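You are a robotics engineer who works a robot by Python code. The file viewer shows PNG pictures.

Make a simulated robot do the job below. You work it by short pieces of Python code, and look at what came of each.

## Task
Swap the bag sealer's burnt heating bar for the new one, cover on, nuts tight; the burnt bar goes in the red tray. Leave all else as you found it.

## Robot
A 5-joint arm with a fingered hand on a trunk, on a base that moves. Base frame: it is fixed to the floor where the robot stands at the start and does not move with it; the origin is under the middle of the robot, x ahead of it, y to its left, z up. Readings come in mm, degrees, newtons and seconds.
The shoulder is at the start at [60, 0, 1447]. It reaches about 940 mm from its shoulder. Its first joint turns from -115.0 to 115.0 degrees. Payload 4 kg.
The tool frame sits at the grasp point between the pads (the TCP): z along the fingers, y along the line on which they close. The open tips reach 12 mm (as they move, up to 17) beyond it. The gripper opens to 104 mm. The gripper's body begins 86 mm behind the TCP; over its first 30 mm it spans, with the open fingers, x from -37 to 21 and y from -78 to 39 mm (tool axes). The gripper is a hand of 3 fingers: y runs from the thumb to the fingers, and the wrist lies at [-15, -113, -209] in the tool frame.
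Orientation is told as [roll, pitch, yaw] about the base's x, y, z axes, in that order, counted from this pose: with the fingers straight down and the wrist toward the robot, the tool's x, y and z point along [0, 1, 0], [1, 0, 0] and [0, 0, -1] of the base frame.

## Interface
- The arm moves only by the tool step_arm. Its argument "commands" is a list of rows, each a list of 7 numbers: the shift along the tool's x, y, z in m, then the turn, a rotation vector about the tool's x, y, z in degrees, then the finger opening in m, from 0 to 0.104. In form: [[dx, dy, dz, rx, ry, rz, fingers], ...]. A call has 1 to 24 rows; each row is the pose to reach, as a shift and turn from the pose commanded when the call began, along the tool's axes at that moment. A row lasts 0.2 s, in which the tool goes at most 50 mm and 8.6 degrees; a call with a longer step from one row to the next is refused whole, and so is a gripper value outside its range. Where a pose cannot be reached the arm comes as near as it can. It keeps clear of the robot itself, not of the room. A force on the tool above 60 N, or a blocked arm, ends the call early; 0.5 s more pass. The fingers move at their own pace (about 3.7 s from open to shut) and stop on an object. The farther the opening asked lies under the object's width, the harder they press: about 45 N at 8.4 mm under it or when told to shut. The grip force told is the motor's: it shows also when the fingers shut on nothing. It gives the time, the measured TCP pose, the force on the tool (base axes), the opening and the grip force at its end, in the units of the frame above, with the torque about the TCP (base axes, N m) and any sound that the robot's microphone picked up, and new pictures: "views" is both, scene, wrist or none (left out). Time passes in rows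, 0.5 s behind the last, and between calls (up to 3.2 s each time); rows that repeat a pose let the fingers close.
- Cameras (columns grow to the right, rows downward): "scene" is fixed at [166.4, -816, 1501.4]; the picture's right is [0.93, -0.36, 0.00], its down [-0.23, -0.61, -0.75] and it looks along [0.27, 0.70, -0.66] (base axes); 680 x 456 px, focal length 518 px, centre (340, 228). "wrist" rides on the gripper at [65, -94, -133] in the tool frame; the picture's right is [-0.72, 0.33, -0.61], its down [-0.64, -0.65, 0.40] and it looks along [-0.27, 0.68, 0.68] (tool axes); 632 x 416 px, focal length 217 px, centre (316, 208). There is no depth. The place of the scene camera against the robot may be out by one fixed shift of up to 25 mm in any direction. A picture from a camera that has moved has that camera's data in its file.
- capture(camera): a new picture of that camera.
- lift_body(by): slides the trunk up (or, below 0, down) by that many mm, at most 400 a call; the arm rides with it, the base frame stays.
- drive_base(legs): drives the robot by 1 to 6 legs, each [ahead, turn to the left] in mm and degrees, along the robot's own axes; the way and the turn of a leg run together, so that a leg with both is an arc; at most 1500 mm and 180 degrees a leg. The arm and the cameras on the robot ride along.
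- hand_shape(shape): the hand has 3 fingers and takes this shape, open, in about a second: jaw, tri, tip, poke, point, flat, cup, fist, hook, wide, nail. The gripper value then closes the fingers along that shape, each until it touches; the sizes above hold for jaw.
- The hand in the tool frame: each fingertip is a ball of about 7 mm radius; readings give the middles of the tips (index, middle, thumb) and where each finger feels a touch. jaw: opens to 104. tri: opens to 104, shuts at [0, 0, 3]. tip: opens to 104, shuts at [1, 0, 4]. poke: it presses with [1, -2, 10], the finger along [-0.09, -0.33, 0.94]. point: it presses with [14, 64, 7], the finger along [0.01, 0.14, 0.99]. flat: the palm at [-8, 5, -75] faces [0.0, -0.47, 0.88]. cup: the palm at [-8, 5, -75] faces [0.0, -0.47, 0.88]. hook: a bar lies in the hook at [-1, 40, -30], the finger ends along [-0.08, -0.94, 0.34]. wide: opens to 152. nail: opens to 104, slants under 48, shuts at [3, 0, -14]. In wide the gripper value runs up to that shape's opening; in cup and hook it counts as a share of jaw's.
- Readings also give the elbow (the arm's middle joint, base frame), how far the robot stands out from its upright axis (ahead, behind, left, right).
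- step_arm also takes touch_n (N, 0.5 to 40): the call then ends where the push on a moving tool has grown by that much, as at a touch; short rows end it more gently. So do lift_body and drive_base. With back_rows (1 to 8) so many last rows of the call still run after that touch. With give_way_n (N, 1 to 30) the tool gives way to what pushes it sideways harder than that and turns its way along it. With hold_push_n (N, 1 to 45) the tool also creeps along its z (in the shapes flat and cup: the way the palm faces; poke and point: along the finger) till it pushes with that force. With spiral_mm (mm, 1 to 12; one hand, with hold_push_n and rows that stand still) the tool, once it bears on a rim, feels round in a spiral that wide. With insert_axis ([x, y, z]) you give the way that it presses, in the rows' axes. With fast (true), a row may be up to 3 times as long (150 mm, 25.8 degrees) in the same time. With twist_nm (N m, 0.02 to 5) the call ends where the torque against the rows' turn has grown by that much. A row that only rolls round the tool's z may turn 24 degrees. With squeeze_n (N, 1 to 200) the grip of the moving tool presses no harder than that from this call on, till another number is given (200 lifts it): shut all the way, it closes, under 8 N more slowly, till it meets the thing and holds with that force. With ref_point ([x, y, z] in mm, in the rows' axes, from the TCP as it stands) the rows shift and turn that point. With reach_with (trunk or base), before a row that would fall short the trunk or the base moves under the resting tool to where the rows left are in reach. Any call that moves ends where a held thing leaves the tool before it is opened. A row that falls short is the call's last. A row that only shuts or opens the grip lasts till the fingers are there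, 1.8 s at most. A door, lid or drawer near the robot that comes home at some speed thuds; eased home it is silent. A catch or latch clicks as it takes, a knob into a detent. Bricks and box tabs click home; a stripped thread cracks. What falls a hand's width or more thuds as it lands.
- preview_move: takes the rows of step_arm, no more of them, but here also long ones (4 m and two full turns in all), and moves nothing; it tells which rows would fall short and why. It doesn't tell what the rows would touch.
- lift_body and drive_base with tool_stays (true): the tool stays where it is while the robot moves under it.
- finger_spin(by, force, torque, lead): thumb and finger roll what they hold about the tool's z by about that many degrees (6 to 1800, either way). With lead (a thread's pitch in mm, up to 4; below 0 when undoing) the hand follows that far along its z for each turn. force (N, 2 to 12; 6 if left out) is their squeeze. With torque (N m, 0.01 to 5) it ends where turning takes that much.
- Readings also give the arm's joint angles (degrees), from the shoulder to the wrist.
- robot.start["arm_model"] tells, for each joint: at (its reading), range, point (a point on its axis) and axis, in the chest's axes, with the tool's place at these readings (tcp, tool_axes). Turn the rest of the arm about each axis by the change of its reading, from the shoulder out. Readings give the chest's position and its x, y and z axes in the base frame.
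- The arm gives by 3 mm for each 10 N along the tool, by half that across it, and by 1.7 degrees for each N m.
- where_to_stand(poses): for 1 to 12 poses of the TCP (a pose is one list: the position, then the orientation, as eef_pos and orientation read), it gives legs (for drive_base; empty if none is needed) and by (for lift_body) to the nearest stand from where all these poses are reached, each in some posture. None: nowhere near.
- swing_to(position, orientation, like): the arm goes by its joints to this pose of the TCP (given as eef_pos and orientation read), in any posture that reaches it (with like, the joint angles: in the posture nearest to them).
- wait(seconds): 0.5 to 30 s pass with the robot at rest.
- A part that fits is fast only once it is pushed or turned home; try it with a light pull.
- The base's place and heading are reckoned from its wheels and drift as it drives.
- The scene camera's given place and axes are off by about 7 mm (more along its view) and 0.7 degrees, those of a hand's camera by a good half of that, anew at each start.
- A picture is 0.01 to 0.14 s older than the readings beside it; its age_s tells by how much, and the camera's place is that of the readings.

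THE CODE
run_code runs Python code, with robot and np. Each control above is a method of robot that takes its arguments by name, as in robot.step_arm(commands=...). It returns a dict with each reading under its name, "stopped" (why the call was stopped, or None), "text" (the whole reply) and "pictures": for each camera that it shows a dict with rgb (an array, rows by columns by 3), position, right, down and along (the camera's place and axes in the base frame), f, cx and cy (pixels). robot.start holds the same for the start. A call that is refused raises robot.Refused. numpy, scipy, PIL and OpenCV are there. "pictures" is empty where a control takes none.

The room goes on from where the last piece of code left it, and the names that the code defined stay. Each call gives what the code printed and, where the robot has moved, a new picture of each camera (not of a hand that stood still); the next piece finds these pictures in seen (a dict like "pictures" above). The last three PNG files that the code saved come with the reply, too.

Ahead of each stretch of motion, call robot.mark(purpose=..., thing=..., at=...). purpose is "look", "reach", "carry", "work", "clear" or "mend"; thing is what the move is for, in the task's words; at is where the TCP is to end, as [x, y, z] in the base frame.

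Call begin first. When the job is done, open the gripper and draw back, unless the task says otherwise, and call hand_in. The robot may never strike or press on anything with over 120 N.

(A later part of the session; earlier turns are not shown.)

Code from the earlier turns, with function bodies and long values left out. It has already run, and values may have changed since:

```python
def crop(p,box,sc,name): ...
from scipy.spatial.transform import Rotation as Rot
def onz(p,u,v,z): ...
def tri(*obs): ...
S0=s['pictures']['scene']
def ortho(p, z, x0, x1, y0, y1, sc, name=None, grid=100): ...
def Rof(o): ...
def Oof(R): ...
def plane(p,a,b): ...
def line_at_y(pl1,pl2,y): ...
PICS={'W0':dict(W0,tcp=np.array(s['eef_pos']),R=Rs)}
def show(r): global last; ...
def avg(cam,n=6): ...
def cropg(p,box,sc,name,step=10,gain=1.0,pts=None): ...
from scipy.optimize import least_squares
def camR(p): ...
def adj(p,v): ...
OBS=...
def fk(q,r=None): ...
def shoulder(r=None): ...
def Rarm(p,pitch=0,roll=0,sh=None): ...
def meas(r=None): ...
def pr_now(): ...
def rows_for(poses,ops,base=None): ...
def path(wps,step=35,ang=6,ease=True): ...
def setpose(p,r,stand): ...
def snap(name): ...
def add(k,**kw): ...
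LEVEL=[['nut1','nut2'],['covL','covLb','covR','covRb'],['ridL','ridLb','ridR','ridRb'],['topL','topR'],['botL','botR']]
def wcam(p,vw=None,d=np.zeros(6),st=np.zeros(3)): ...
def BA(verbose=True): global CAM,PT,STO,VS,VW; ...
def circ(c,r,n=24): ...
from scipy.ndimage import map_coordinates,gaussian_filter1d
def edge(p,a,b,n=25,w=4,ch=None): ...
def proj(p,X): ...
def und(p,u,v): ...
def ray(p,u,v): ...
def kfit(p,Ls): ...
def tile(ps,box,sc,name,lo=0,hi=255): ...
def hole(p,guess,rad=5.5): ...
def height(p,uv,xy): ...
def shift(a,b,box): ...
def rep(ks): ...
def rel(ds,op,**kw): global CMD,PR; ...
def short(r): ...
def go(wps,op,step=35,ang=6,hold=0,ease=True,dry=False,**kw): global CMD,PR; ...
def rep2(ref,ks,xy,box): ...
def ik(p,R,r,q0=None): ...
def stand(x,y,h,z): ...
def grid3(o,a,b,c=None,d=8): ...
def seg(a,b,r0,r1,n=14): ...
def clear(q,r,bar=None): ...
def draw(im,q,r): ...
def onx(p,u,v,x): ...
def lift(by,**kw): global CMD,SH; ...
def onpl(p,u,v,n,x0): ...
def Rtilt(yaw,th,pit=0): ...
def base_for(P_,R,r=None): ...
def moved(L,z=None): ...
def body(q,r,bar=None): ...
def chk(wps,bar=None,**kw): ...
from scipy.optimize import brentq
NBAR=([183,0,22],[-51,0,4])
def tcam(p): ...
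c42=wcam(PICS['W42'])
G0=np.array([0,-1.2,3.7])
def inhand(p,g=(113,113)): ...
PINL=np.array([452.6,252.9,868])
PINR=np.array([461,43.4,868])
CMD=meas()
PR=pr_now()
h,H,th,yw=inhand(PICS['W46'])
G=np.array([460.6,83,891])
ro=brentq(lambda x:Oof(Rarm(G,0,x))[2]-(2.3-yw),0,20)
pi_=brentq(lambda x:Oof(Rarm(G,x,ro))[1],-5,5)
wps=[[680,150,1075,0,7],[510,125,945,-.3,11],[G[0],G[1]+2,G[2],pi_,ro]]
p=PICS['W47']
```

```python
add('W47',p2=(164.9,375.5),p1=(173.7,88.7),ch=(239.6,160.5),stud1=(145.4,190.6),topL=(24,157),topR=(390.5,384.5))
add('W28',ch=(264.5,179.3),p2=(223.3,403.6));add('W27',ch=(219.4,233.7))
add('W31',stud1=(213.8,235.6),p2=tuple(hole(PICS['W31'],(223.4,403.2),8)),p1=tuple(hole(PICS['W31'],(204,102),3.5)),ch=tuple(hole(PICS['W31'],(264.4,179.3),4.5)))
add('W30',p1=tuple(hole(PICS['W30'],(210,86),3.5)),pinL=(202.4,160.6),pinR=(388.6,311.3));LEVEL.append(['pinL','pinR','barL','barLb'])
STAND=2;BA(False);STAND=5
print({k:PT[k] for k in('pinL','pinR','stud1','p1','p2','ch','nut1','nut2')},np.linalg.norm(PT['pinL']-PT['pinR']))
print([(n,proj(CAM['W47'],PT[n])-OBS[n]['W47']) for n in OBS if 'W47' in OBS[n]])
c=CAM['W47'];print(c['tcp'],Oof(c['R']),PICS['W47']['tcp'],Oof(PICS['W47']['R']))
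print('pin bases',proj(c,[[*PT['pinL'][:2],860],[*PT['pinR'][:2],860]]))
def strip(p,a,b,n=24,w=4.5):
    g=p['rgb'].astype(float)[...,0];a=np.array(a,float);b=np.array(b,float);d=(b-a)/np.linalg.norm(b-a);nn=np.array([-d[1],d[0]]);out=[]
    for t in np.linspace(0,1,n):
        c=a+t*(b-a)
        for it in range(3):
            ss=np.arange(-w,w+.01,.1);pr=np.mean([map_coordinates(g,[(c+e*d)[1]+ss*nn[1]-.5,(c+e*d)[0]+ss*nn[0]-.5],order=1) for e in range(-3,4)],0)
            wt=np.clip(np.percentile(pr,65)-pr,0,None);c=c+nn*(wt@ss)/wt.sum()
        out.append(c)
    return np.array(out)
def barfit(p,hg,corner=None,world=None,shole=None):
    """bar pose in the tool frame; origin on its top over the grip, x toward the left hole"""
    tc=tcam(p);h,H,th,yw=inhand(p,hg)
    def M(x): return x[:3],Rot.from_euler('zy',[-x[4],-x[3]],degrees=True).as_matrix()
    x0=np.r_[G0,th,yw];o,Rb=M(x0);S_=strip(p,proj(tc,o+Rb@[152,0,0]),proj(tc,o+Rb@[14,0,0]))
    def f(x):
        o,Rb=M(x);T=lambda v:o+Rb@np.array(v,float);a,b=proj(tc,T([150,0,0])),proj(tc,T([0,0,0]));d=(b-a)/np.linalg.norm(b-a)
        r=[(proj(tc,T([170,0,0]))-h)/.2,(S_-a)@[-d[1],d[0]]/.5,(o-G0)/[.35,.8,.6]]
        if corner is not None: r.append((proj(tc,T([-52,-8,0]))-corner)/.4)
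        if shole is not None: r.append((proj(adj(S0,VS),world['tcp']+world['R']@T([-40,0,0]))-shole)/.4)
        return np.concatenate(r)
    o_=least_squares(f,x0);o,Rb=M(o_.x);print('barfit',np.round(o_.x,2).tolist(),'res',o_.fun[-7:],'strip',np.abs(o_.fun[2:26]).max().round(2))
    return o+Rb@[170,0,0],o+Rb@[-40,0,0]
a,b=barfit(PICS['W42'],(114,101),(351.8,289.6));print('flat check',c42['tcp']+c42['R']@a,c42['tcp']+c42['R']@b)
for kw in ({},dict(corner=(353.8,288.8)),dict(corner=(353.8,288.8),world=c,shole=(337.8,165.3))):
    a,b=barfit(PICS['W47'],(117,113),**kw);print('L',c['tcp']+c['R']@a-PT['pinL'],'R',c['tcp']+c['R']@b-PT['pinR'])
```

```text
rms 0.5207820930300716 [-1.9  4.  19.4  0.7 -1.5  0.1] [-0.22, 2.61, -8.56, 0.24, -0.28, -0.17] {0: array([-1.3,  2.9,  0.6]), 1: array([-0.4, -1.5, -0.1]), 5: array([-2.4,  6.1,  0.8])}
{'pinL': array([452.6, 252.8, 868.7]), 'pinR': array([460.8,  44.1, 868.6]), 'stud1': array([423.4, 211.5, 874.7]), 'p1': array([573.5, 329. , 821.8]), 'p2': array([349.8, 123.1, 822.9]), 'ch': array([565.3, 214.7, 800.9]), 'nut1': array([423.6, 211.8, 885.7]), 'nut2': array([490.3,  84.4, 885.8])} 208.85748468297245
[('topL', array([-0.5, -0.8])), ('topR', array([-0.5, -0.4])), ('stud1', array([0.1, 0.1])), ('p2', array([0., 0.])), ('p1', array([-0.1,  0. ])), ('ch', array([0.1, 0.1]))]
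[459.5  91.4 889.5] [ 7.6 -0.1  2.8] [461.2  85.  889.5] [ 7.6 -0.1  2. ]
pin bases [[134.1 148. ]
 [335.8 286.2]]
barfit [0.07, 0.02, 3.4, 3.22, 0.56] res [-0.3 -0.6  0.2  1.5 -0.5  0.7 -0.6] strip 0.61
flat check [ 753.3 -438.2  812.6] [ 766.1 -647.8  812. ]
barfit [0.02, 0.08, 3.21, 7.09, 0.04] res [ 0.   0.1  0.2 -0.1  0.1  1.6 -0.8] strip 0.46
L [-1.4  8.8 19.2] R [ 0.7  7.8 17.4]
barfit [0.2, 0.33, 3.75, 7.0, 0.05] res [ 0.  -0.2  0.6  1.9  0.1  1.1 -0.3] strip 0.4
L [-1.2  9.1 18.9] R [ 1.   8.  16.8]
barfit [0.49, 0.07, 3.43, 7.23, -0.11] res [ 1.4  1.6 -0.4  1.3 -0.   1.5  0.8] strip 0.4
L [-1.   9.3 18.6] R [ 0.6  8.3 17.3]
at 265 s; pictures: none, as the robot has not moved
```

```python
def pnp(p,obs,st0):
    def f(x):
        c=wcam(p,None,x[:6],x[6:]);return np.concatenate([x[:6]/([.6]*3+[.08]*3),(x[6:]-st0)/[5,5,.5]]+[(proj(c,PT[n])-q)/.25 for n,q in obs.items()])
    o=least_squares(f,np.r_[np.zeros(6),st0],loss='soft_l1');c=wcam(p,None,o.x[:6],o.x[6:]);print('pnp',o.x[6:],o.fun[9:]*.25,c['tcp'],Oof(c['R']));return c
def locate(p,st0,names=dict(p1=4.5,p2=9,ch=4.5),extra={}):
    c=wcam(p,None,np.zeros(6),st0);return pnp(p,{**{n:hole(p,proj(c,PT[n]),rad) for n,rad in names.items()},**extra},st0)
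def nudge(dxy,dz,dyaw,op,**kw):
    """dxy in the world frame at the TCP; yaw change by the wrist roll"""
    Z=Rot.from_euler('z',-STO[STAND][2],degrees=True).as_matrix();P_=CMD[0]+Z@[dxy[0],dxy[1],dz];o0=Oof(CMD[1])
    x=least_squares(lambda x:Oof(Rarm(P_,*x))[1:]-[o0[1],o0[2]+dyaw],PR).x
    return go([[*P_,*x]],op,**kw)
r=nudge([-.1,-8.7],-7.3,-.5,0,step=6)
p=snap('W48');c=locate(p,STO[5])
sh=hole(p['scene'],(339.5,170),2.2);print(sh)
for kw in ({},dict(world=c,shole=sh)):
    a,b=barfit(p,(117,113),**kw);print('L',c['tcp']+c['R']@a-PT['pinL'],'R',c['tcp']+c['R']@b-PT['pinR'])
cropg(p,(80,90,170,212),9,'a.png',step=5,gain=1.3,pts=proj(c,PT['stud1']))
cropg(p,(322,268,368,300),22,'c.png',step=5,gain=1.5)
cropg(p['scene'],(295,115,360,190),14,'b.png',gain=1.2)
```

```text
{'stopped': None, 'time': 265.9, 'eef_pos': [461.0, 75.4, 882.1], 'orientation': [7.3, -0.1, 1.5], 'contact_force': [-0.4, 0.3, -0.6], 'torque': [-0.04, 0.02, 0.0], 'opening': 9.8, 'grasp_force': 16.0, 'fingertips': [[5.4, 10.8, 4.8], [-10.3, 12.3, 3.5], [1.0, -14.0, 2.9]], 'joint angles': [-99.9, 84.2, 0.0, 100.1, 0.0, -42.0, 11.9], 'robot x, y, heading': [-1.4, 20.4, -89.0], 'chest position': [1.6, 25.5, 1447.5]}
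    {'touch': [[6.0, 7.5, 3.6], [-9.8, 7.0, 3.3], [0.9, -9.2, 2.9]], "joints allow a turn about the tool's z of": [0.0, 0.0]}
   rows 3 meas [460.9  75.9 882.5] aim [460.4  76.3 883.7] [7.4 0.  1.3]
pnp [-2.9  6.4  0.7] [-0.  -0.  -0.  -0.  -0.   0.1] [459.5  82.2 882. ] [ 7.2 -0.1  2.2]
[339.3 170.6]
barfit [0.02, 0.08, 3.21, 7.22, 0.01] res [ 0.1  0.1  0.2  0.   0.1  1.6 -0.8] strip 0.46
L [ 0.5 -0.3 10.2] R [ 0.2 -1.5 10.2]
barfit [0.17, -0.21, 2.84, 7.39, -0.12] res [ 0.1 -0.   0.5  1.2 -1.4  1.   0.5] strip 0.44
L [ 0.5 -0.2 10.1] R [-0.2 -1.4 10.7]
at 266 s; pictures: scene, wrist, a.png, c.png, b.png
```

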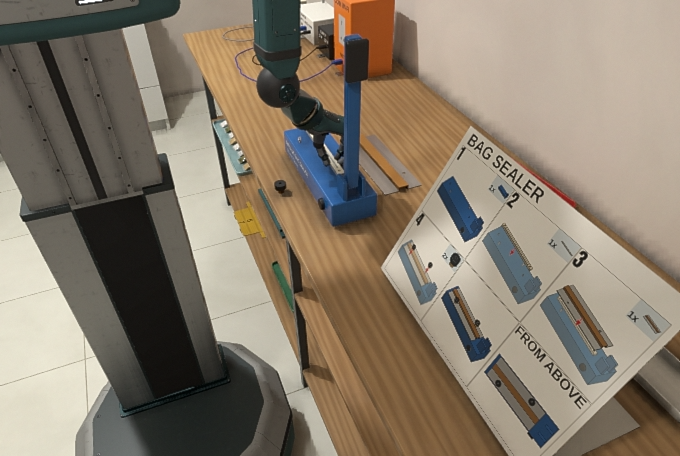

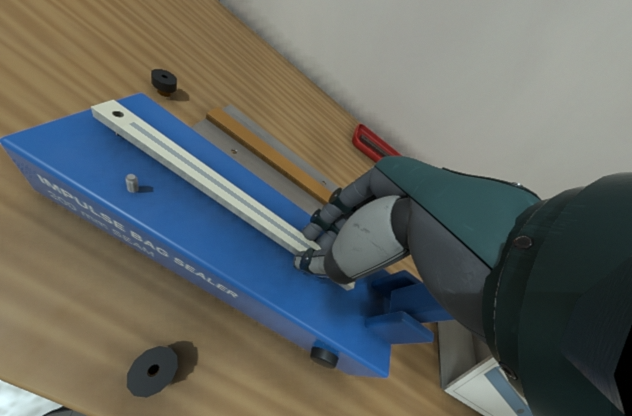

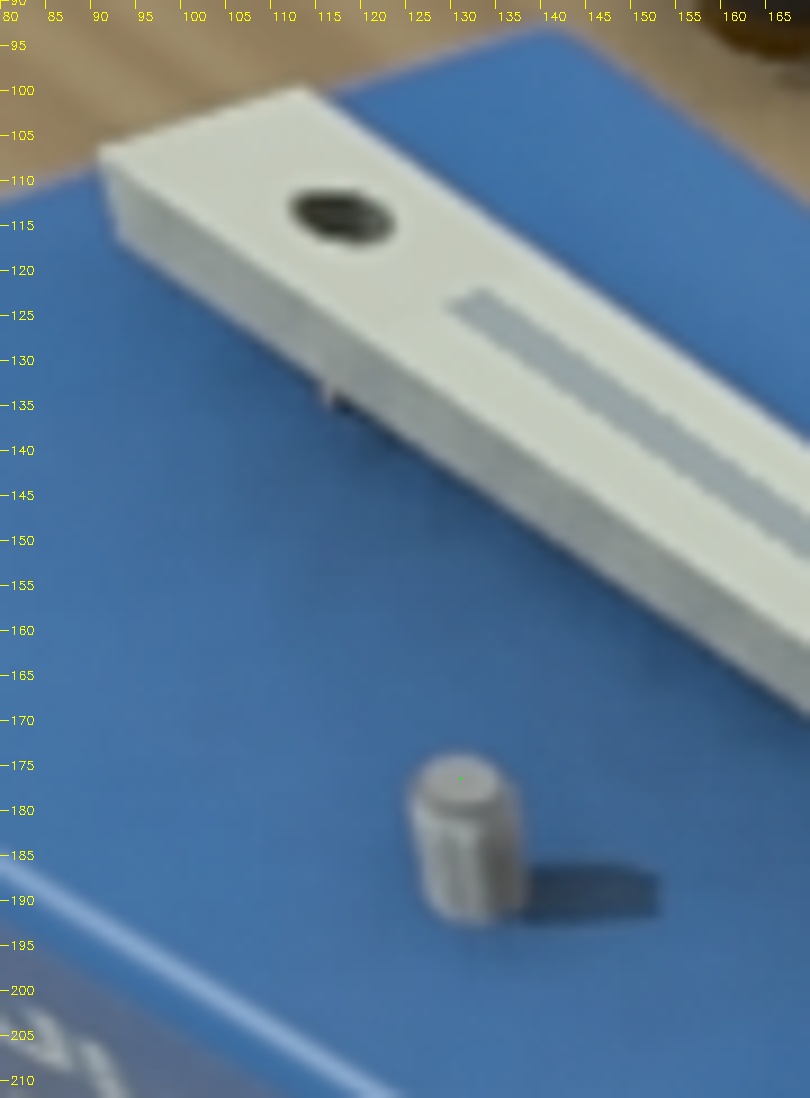

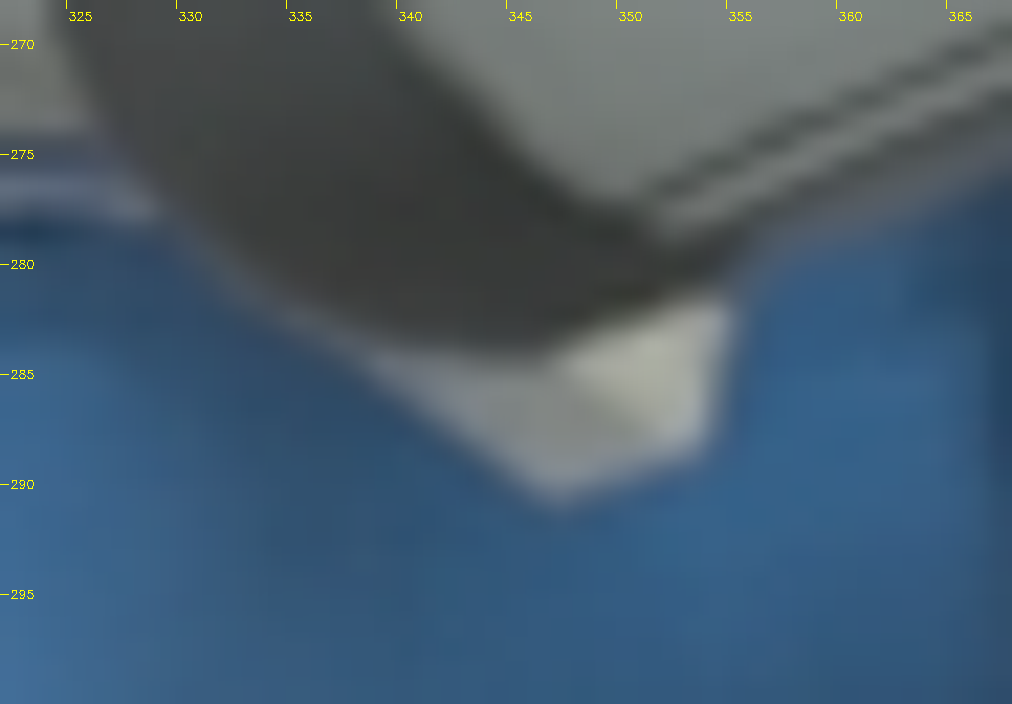

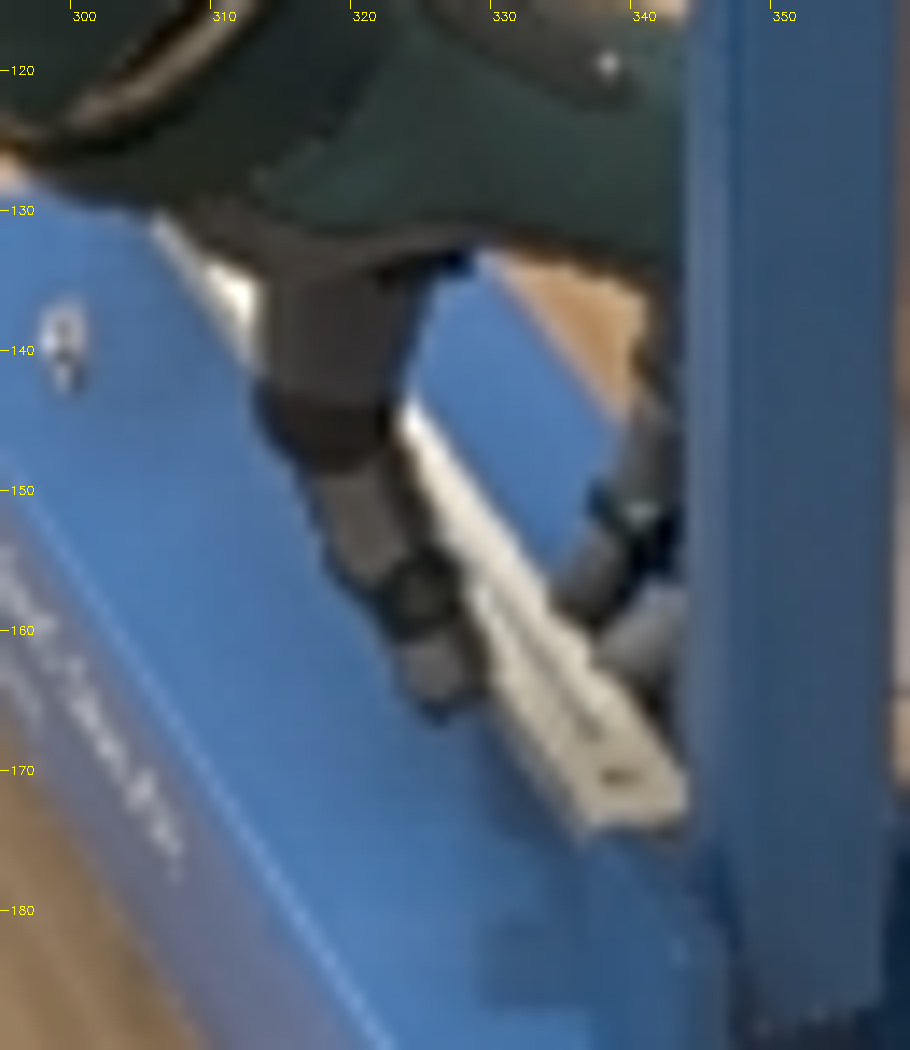

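```python
r=rel([[-.2,.4,-z] for z in np.arange(1.2,14,1.2)],0,touch_n=2.5)
p=snap('W49');c=locate(p,STO[5])
a,b=barfit(p,(117,111));print('L',c['tcp']+c['R']@a-PT['pinL'],'R',c['tcp']+c['R']@b-PT['pinR'],hole(p,(117,112),9),proj(c,PT['pinL']))
cropg(p,(80,85,170,200),9,'a.png',step=5,gain=1.3,pts=proj(c,[PT[k] for k in('stud1','pinL','barL','barLb')]))
cropg(p,(322,268,368,300),22,'c.png',step=5,gain=1.5,pts=proj(c,[[454.5,31.3,868.6]]))
cropg(p['scene'],(295,115,360,190),14,'b.png',gain=1.2)
```

```text
{'stopped': "stopped in row 6: the force on the tool changed by as much as was asked; the commanded pose now lies on the row's line, as far along as the tool got", 'time': 267.6, 'eef_pos': [460.4, 75.8, 879.4], 'orientation': [7.3, -0.1, 1.5], 'contact_force': [0.0, 1.1, -1.8], 'torque': [-0.07, -0.03, 0.01], 'opening': 10.0, 'grasp_force': 16.0, 'fingertips': [[5.4, 10.8, 4.8], [-10.3, 12.3, 3.5], [-0.5, -13.2, 3.0]], 'joint angles': [-99.9, 84.8, 0.0, 99.5, 0.0, -42.0, 11.9], 'robot x, y, heading': [-1.4, 20.4, -89.0], 'chest position': [1.4, 25.3, 1447.4]}
    {'touch': [[6.4, 7.1, 4.0], [-10.2, 7.2, 3.5], [0.2, -9.6, 3.0]], "joints allow a turn about the tool's z of": [0.0, 0.0], 'stopped in row 6': "the force on the tool changed by as much as was asked; the commanded pose now lies on the row's line, as far along as the tool got"}
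   meas [460.5  76.1 879.3]
pnp [-2.4  6.2  0.7] [-0.2  0.  -0.  -0.1  0.3  0.1] [459.3  82.  878.6] [ 7.2 -0.1  2.1]
barfit [0.02, 0.11, 3.2, 7.31, 0.23] res [ 0.   0.1  0.1 -0.   0.1  1.6 -0.8] strip 0.46
L [-0.3 -0.5  6.6] R [ 0.2 -1.6  6.9] [117.1 114.7] [118.1 121.1]
at 268 s; pictures: scene, wrist, a.png, c.png, b.png
```

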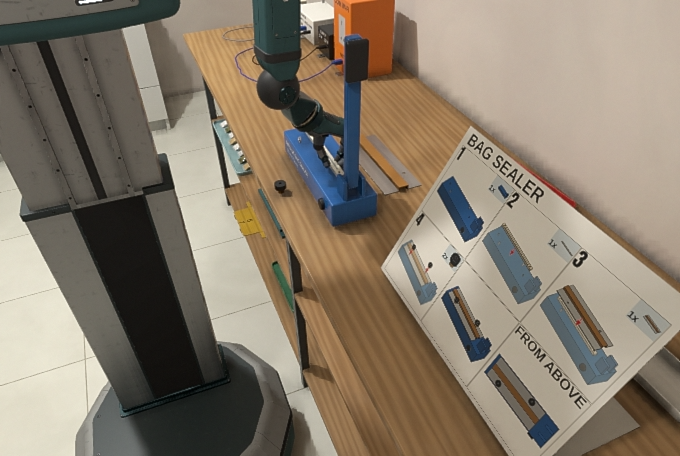

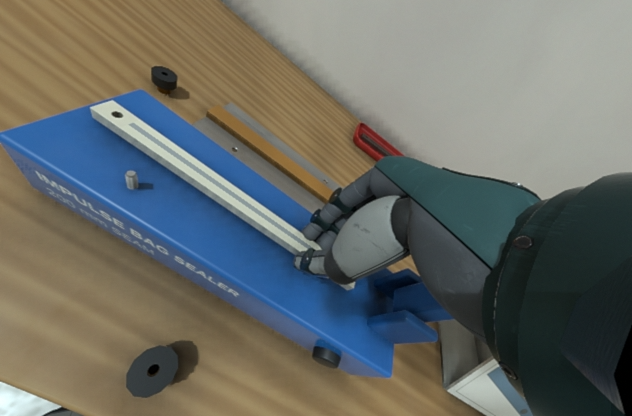

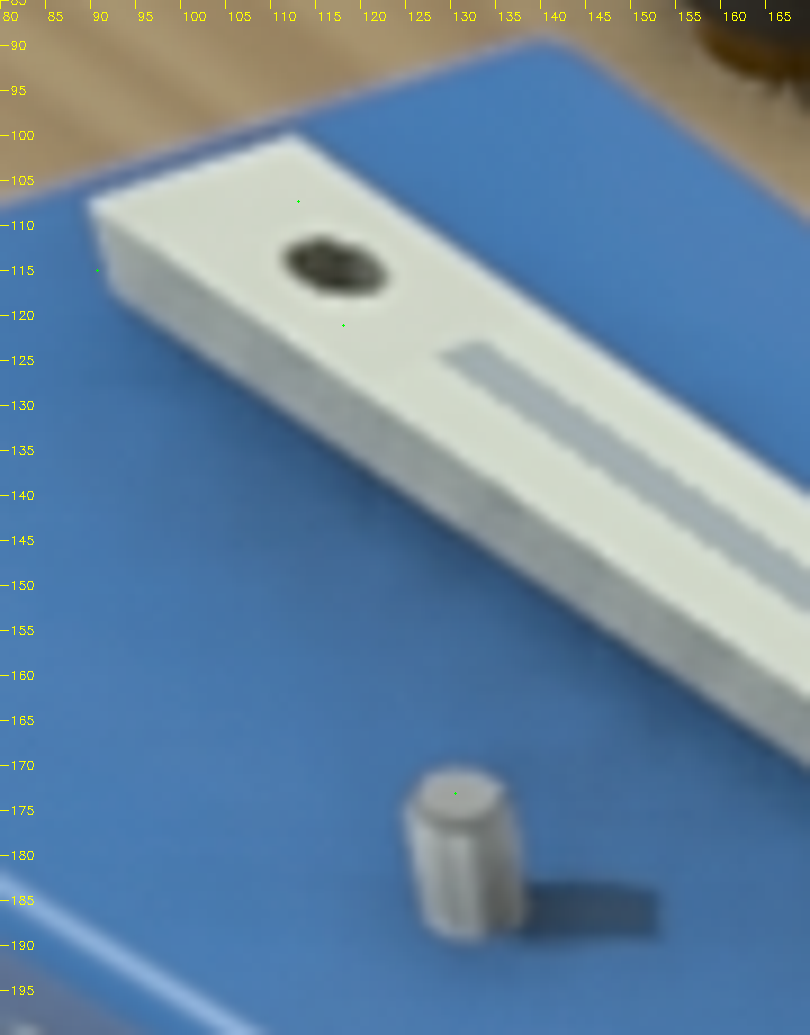

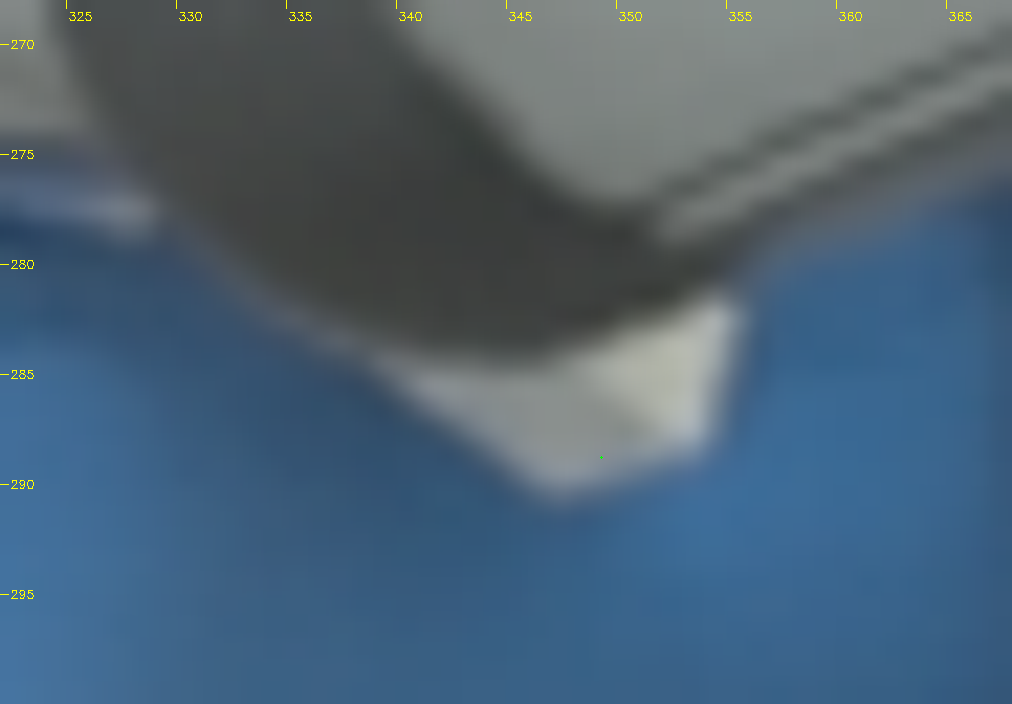

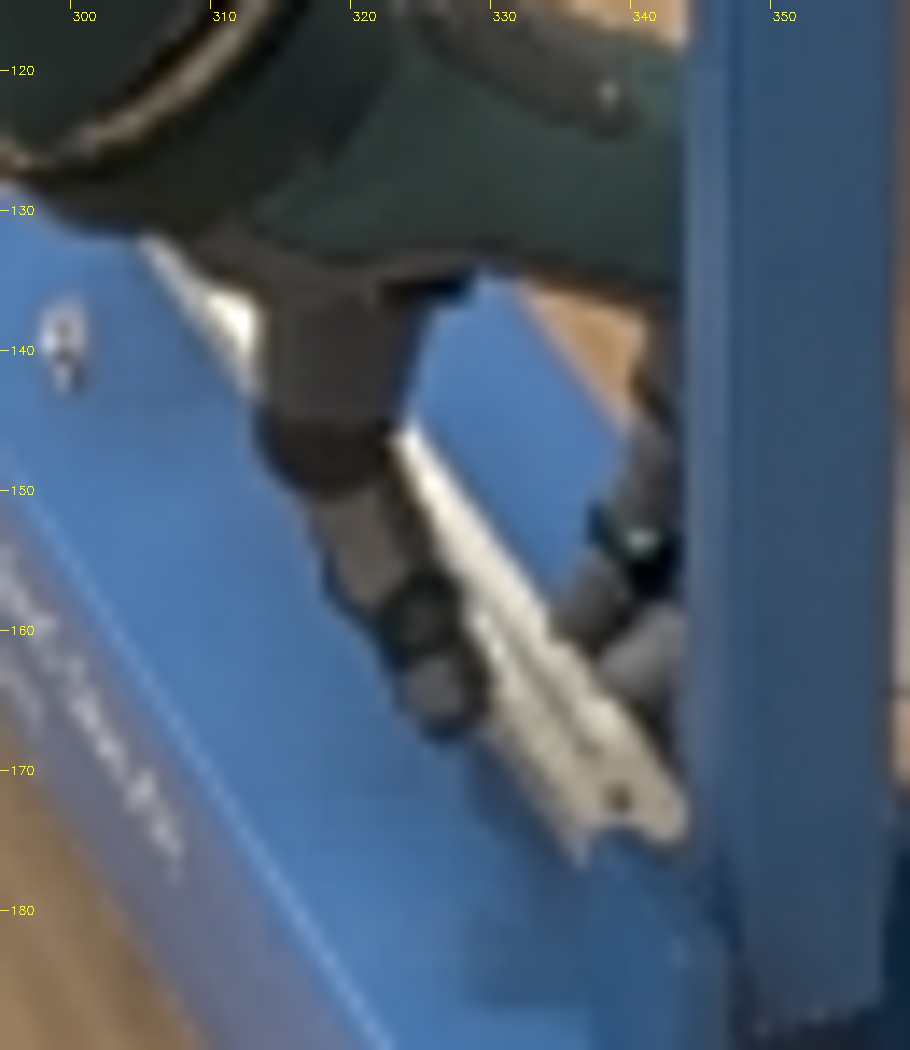

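```python
r=rel([[0,1.4,0]]+[[0,1.4,-z] for z in np.arange(1,10.5,1)],0,touch_n=4)
p=snap('W50');c=locate(p,STO[5])
a,b=barfit(p,(117,113));print('L',c['tcp']+c['R']@a-PT['pinL'],'R',c['tcp']+c['R']@b-PT['pinR'],hole(p,(117,113),9),proj(c,PT['pinL']))
cropg(p,(80,85,170,200),9,'a.png',step=5,gain=1.3,pts=proj(c,[PT[k] for k in('stud1','pinL','barL','barLb')]))
cropg(p,(322,268,368,300),22,'c.png',step=5,gain=1.5,pts=proj(c,[[454.5,31.3,868.6]]))
cropg(p['scene'],(295,115,360,190),14,'b.png',gain=1.2)
```

```text
{'stopped': "stopped in row 3: the force on the tool changed by as much as was asked; the commanded pose now lies on the row's line, as far along as the tool got", 'time': 268.7, 'eef_pos': [460.4, 77.1, 877.6], 'orientation': [7.4, -0.1, 1.4], 'contact_force': [0.1, -4.8, -0.7], 'torque': [-0.02, -0.03, -0.03], 'opening': 10.1, 'grasp_force': 15.9, 'fingertips': [[5.4, 10.8, 4.8], [-10.3, 12.3, 3.5], [-0.5, -13.2, 3.0]], 'joint angles': [-100.0, 84.9, 0.0, 99.4, 0.0, -42.0, 12.1], 'robot x, y, heading': [-1.4, 20.4, -89.0], 'chest position': [1.6, 24.9, 1447.5]}
    {'touch': [[6.1, 6.5, 4.1], [-10.7, 6.7, 4.0], [-0.3, -9.4, 3.5]], "joints allow a turn about the tool's z of": [0.0, 0.0], 'stopped in row 3': "the force on the tool changed by as much as was asked; the commanded pose now lies on the row's line, as far along as the tool got"}
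   meas [460.5  77.  878.2]
pnp [-2.4  6.   0.7] [-0.1 -0.  -0.  -0.   0.3  0.1] [459.4  82.7 877.8] [ 7.4 -0.1  2.1]
barfit [0.02, 0.11, 3.2, 7.65, 0.21] res [ 0.   0.1  0.1 -0.   0.1  1.6 -0.8] strip 0.45
L [-0.1  0.2  5.1] R [ 0.3 -0.9  6.2] [117.4 115.8] [118.9 121.4]
at 269 s; pictures: scene, wrist, a.png, c.png, b.png
```

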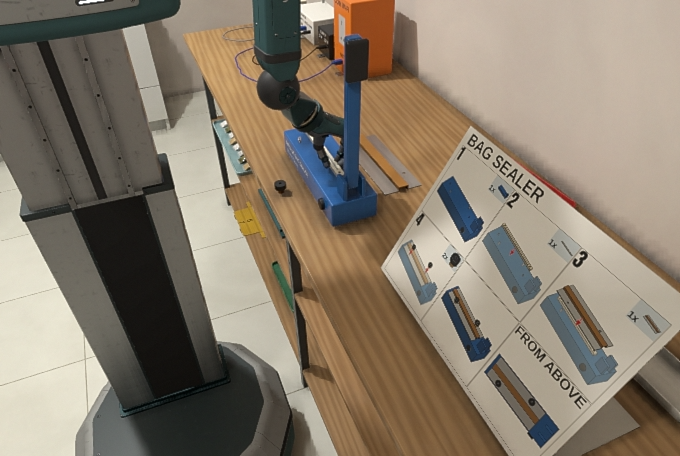

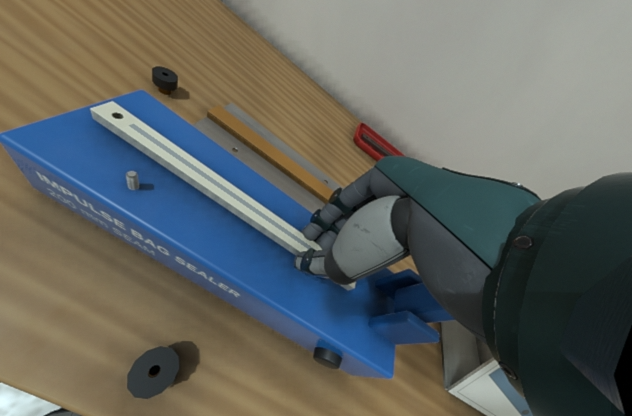

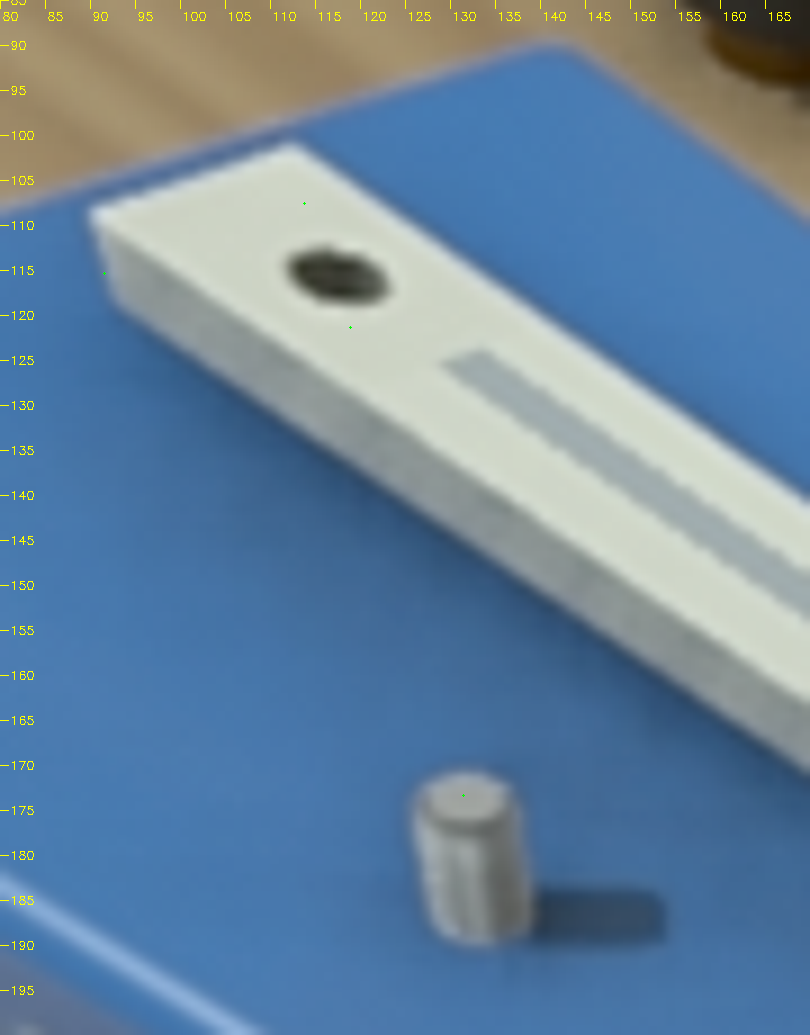

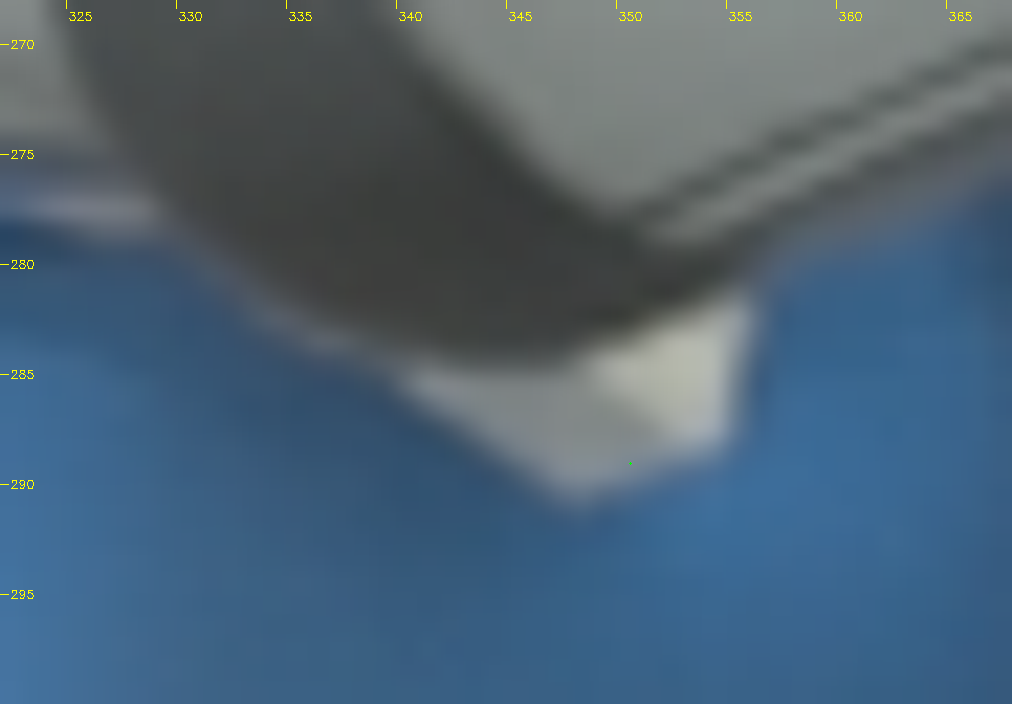

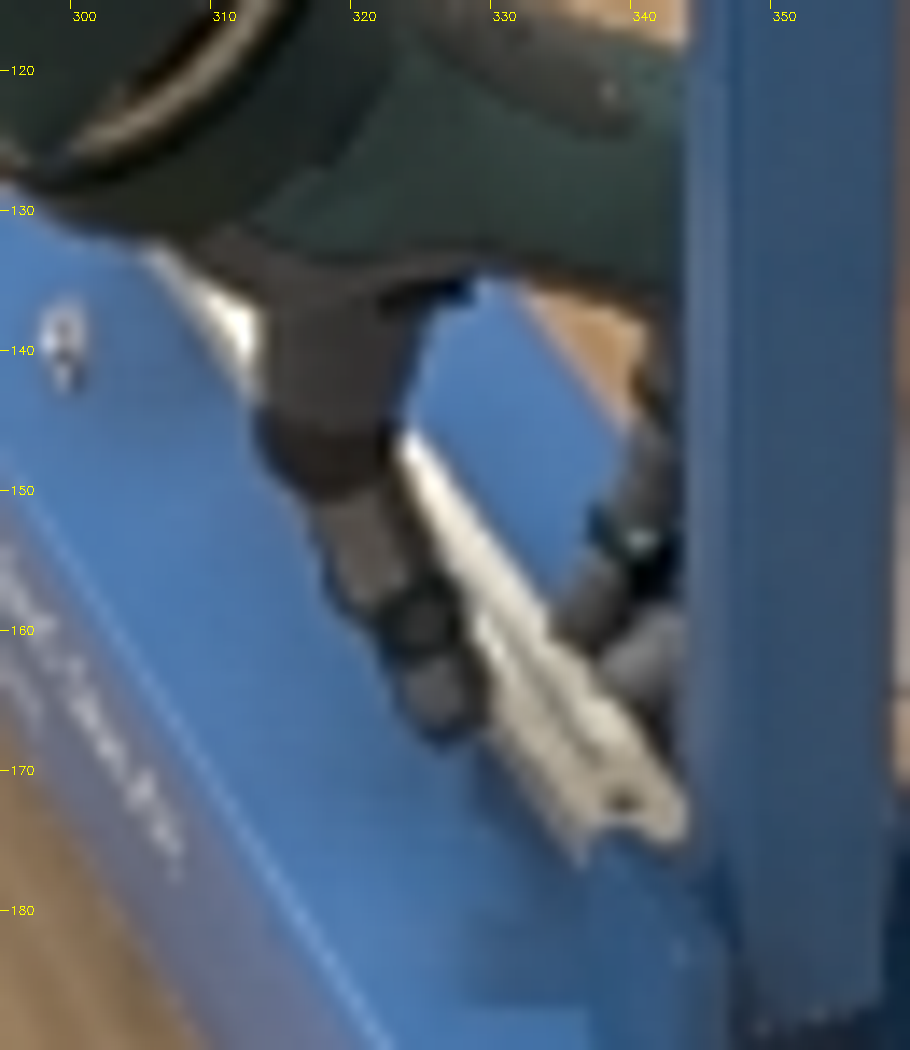

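```python
robot.mark(purpose='work',thing='new heating bar',at=[460,76,872])
r=rel([[0,-1.1,-z] for z in np.arange(.8,9.5,1)],0,touch_n=11)
p=snap('W51');c=locate(p,STO[5])
a,b=barfit(p,(117,113));print('L',c['tcp']+c['R']@a-PT['pinL'],'R',c['tcp']+c['R']@b-PT['pinR'],hole(p,(117,113),9),proj(c,PT['pinL']))
cropg(p,(80,85,170,200),9,'a.png',step=5,gain=1.3,pts=proj(c,[PT[k] for k in('stud1','pinL','barL','barLb')]))
cropg(p,(322,268,368,300),22,'c.png',step=5,gain=1.5,pts=proj(c,[[454.5,31.3,868.6]]))
cropg(p['scene'],(295,115,360,190),14,'b.png',gain=1.2)
```

```text
{'stopped': None, 'time': 270.7, 'eef_pos': [462.4, 76.3, 872.6], 'orientation': [7.3, -0.2, 1.5], 'contact_force': [-1.4, -3.2, 5.1], 'torque': [-0.08, -0.02, 0.01], 'opening': 10.3, 'grasp_force': 16.7, 'fingertips': [[5.4, 10.8, 4.8], [-10.3, 12.3, 3.5], [-0.5, -13.2, 3.0]], 'joint angles': [-100.0, 86.0, 0.0, 98.2, 0.0, -42.1, 12.0], 'robot x, y, heading': [-1.4, 20.4, -89.0], 'chest position': [1.1, 25.0, 1447.6]}
    {'touch': [[6.0, 6.8, 4.1], [-12.1, 8.2, 6.0], [-0.1, -9.0, 2.4]], "joints allow a turn about the tool's z of": [0.0, 0.0]}
   meas [461.9  76.7 872.7]
pnp [-3.1  6.6  0.7] [-0.1 -0.  -0.  -0.   0.1  0.1] [459.8  82.7 872. ] [ 7.3 -0.2  2.2]
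barfit [0.02, 0.05, 3.22, 6.71, 0.53] res [ 0.1  0.1  0.1 -0.   0.1  1.6 -0.8] strip 0.48
L [-0.8  0.1  1.9] R [ 0.9 -0.9 -0.2] [115.5 113.2] [117.3 114.9]
at 271 s; pictures: scene, wrist, a.png, c.png, b.png
```

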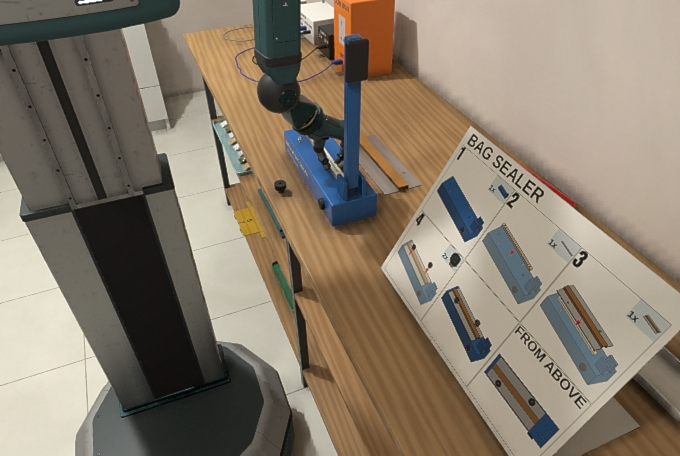

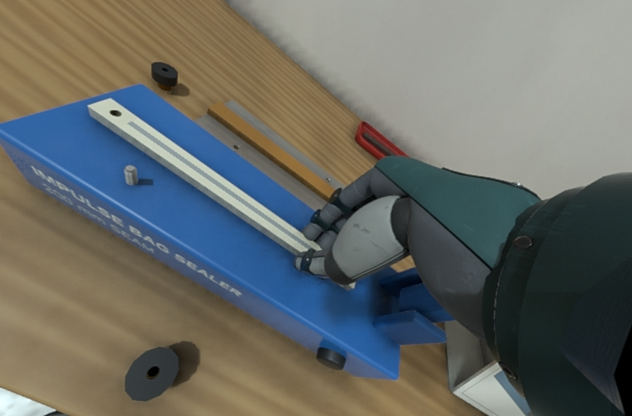

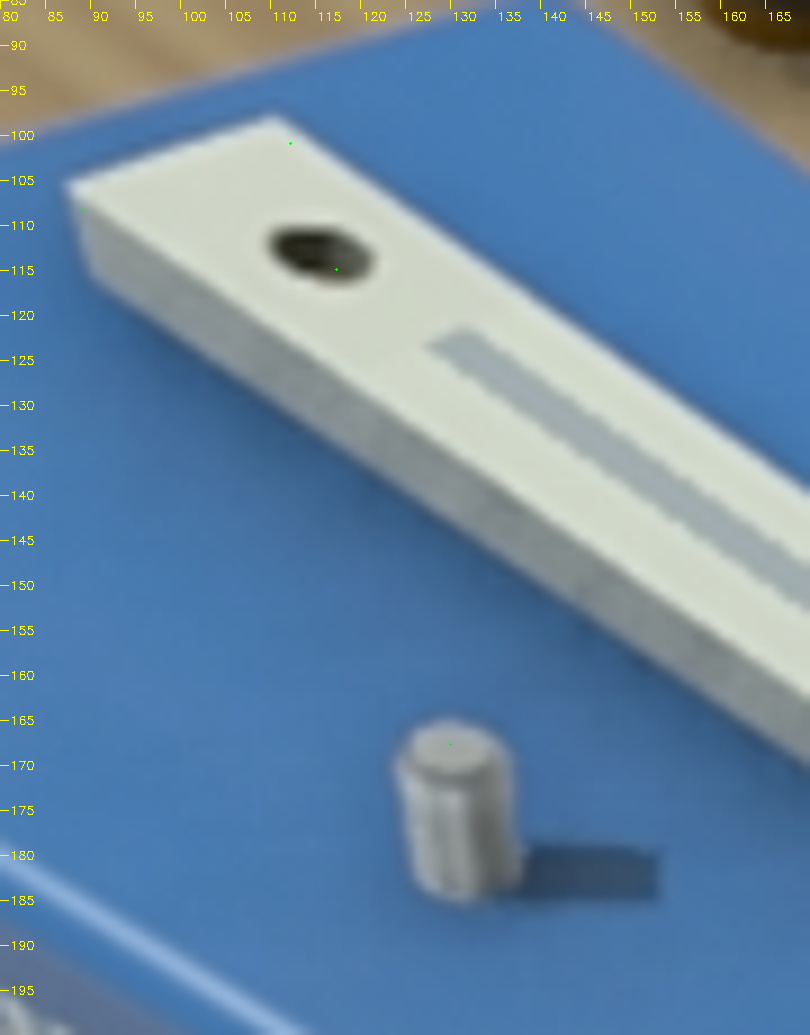

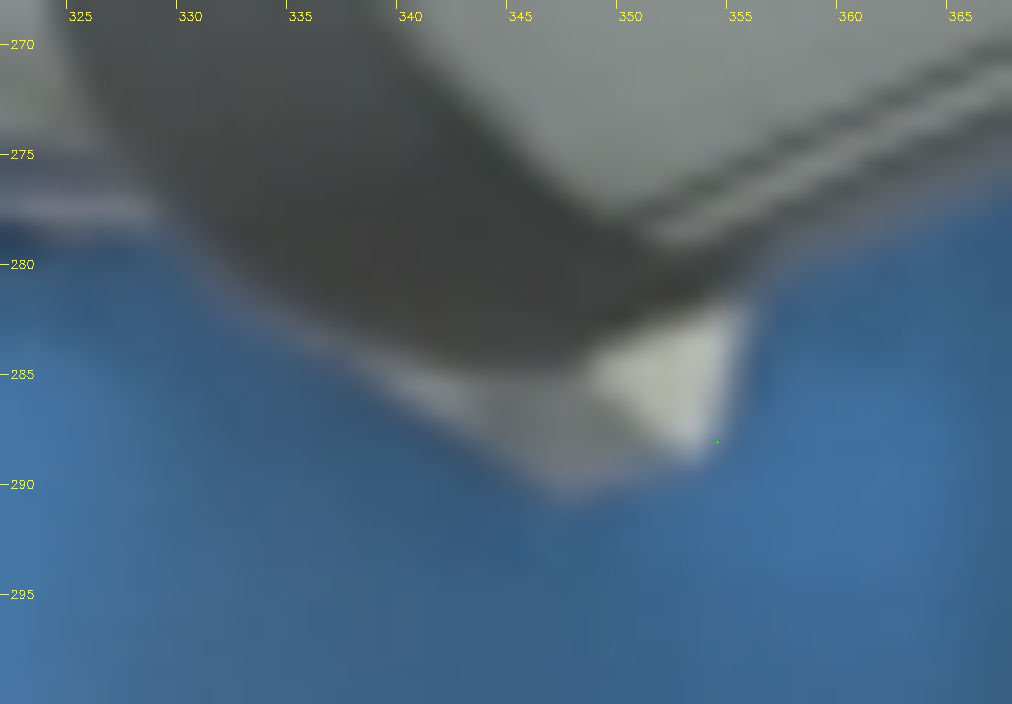

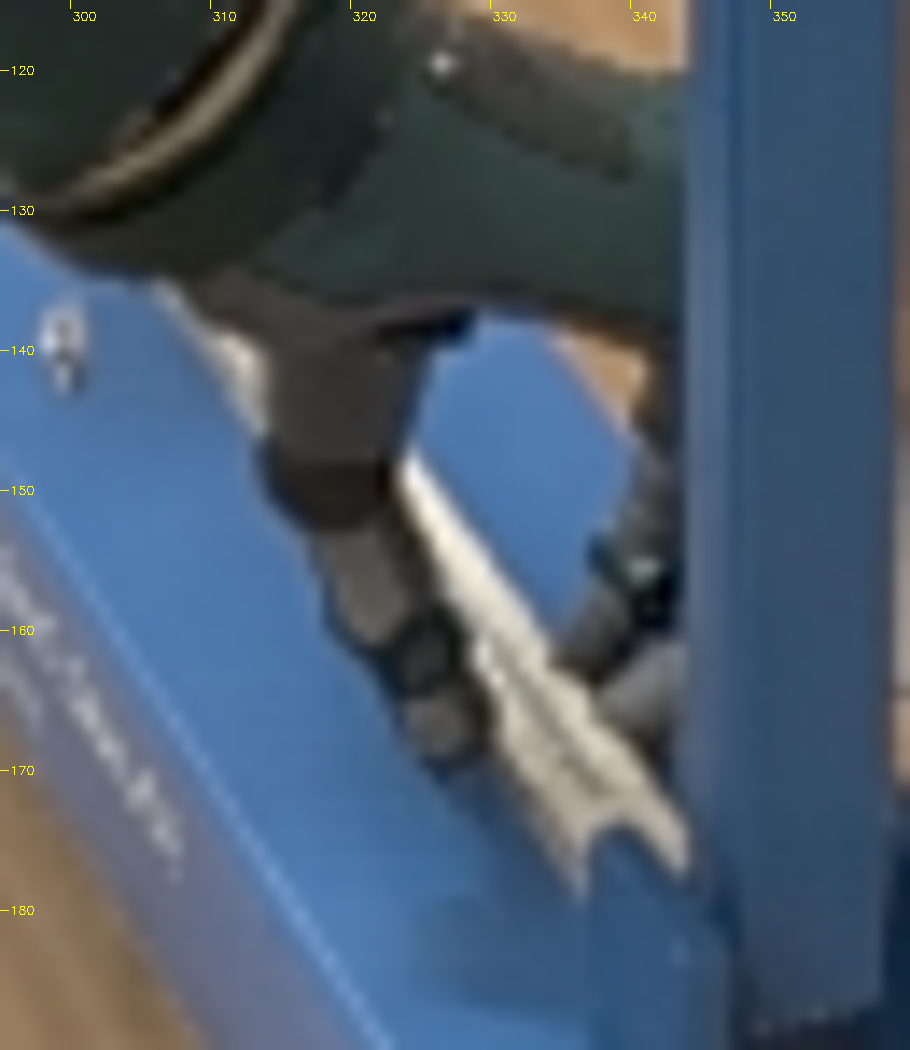

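```python
robot.mark(purpose='clear',thing='new heating bar',at=[461,76,873])
r=rel([[0,-.5,0]],28)
p=snap('W52');c=locate(p,STO[5])
print(hole(p,(117,114),9),proj(c,PT['pinL']))
cropg(p,(80,85,170,200),9,'a.png',step=5,gain=1.3,pts=proj(c,[PT[k] for k in('stud1','pinL','barL','barLb')]))
cropg(p,(322,268,368,300),22,'c.png',step=5,gain=1.5,pts=proj(c,[[454.5,31.3,868.6]]))
```

```text
{'stopped': None, 'time': 273.1, 'eef_pos': [462.1, 75.9, 872.1], 'orientation': [7.2, -0.3, 1.5], 'contact_force': [1.3, 1.2, 4.6], 'torque': [0.0, -0.06, 0.0], 'opening': 30.0, 'grasp_force': 15.7, 'fingertips': [[6.7, 16.5, 3.3], [-10.7, 20.8, 1.4], [1.4, -17.8, 1.7]], 'joint angles': [-99.9, 86.1, 0.0, 98.2, 0.0, -42.3, 11.8], 'robot x, y, heading': [-1.4, 20.4, -89.0], 'chest position': [1.3, 24.8, 1447.9]}
    {'touch': [None, [-15.1, 18.9, 10.1], None], "joints allow a turn about the tool's z of": [0.0, 0.0]}
   meas [461.8  75.9 872.4]
pnp [-3.7  6.4  0.7] [-0.2  0.  -0.  -0.   0.3  0.1] [459.1  82.4 871.7] [ 7.2 -0.3  2.2]
[118.6 113.4] [117.8 113.6]
at 273 s; pictures: scene, wrist, a.png, c.png
```

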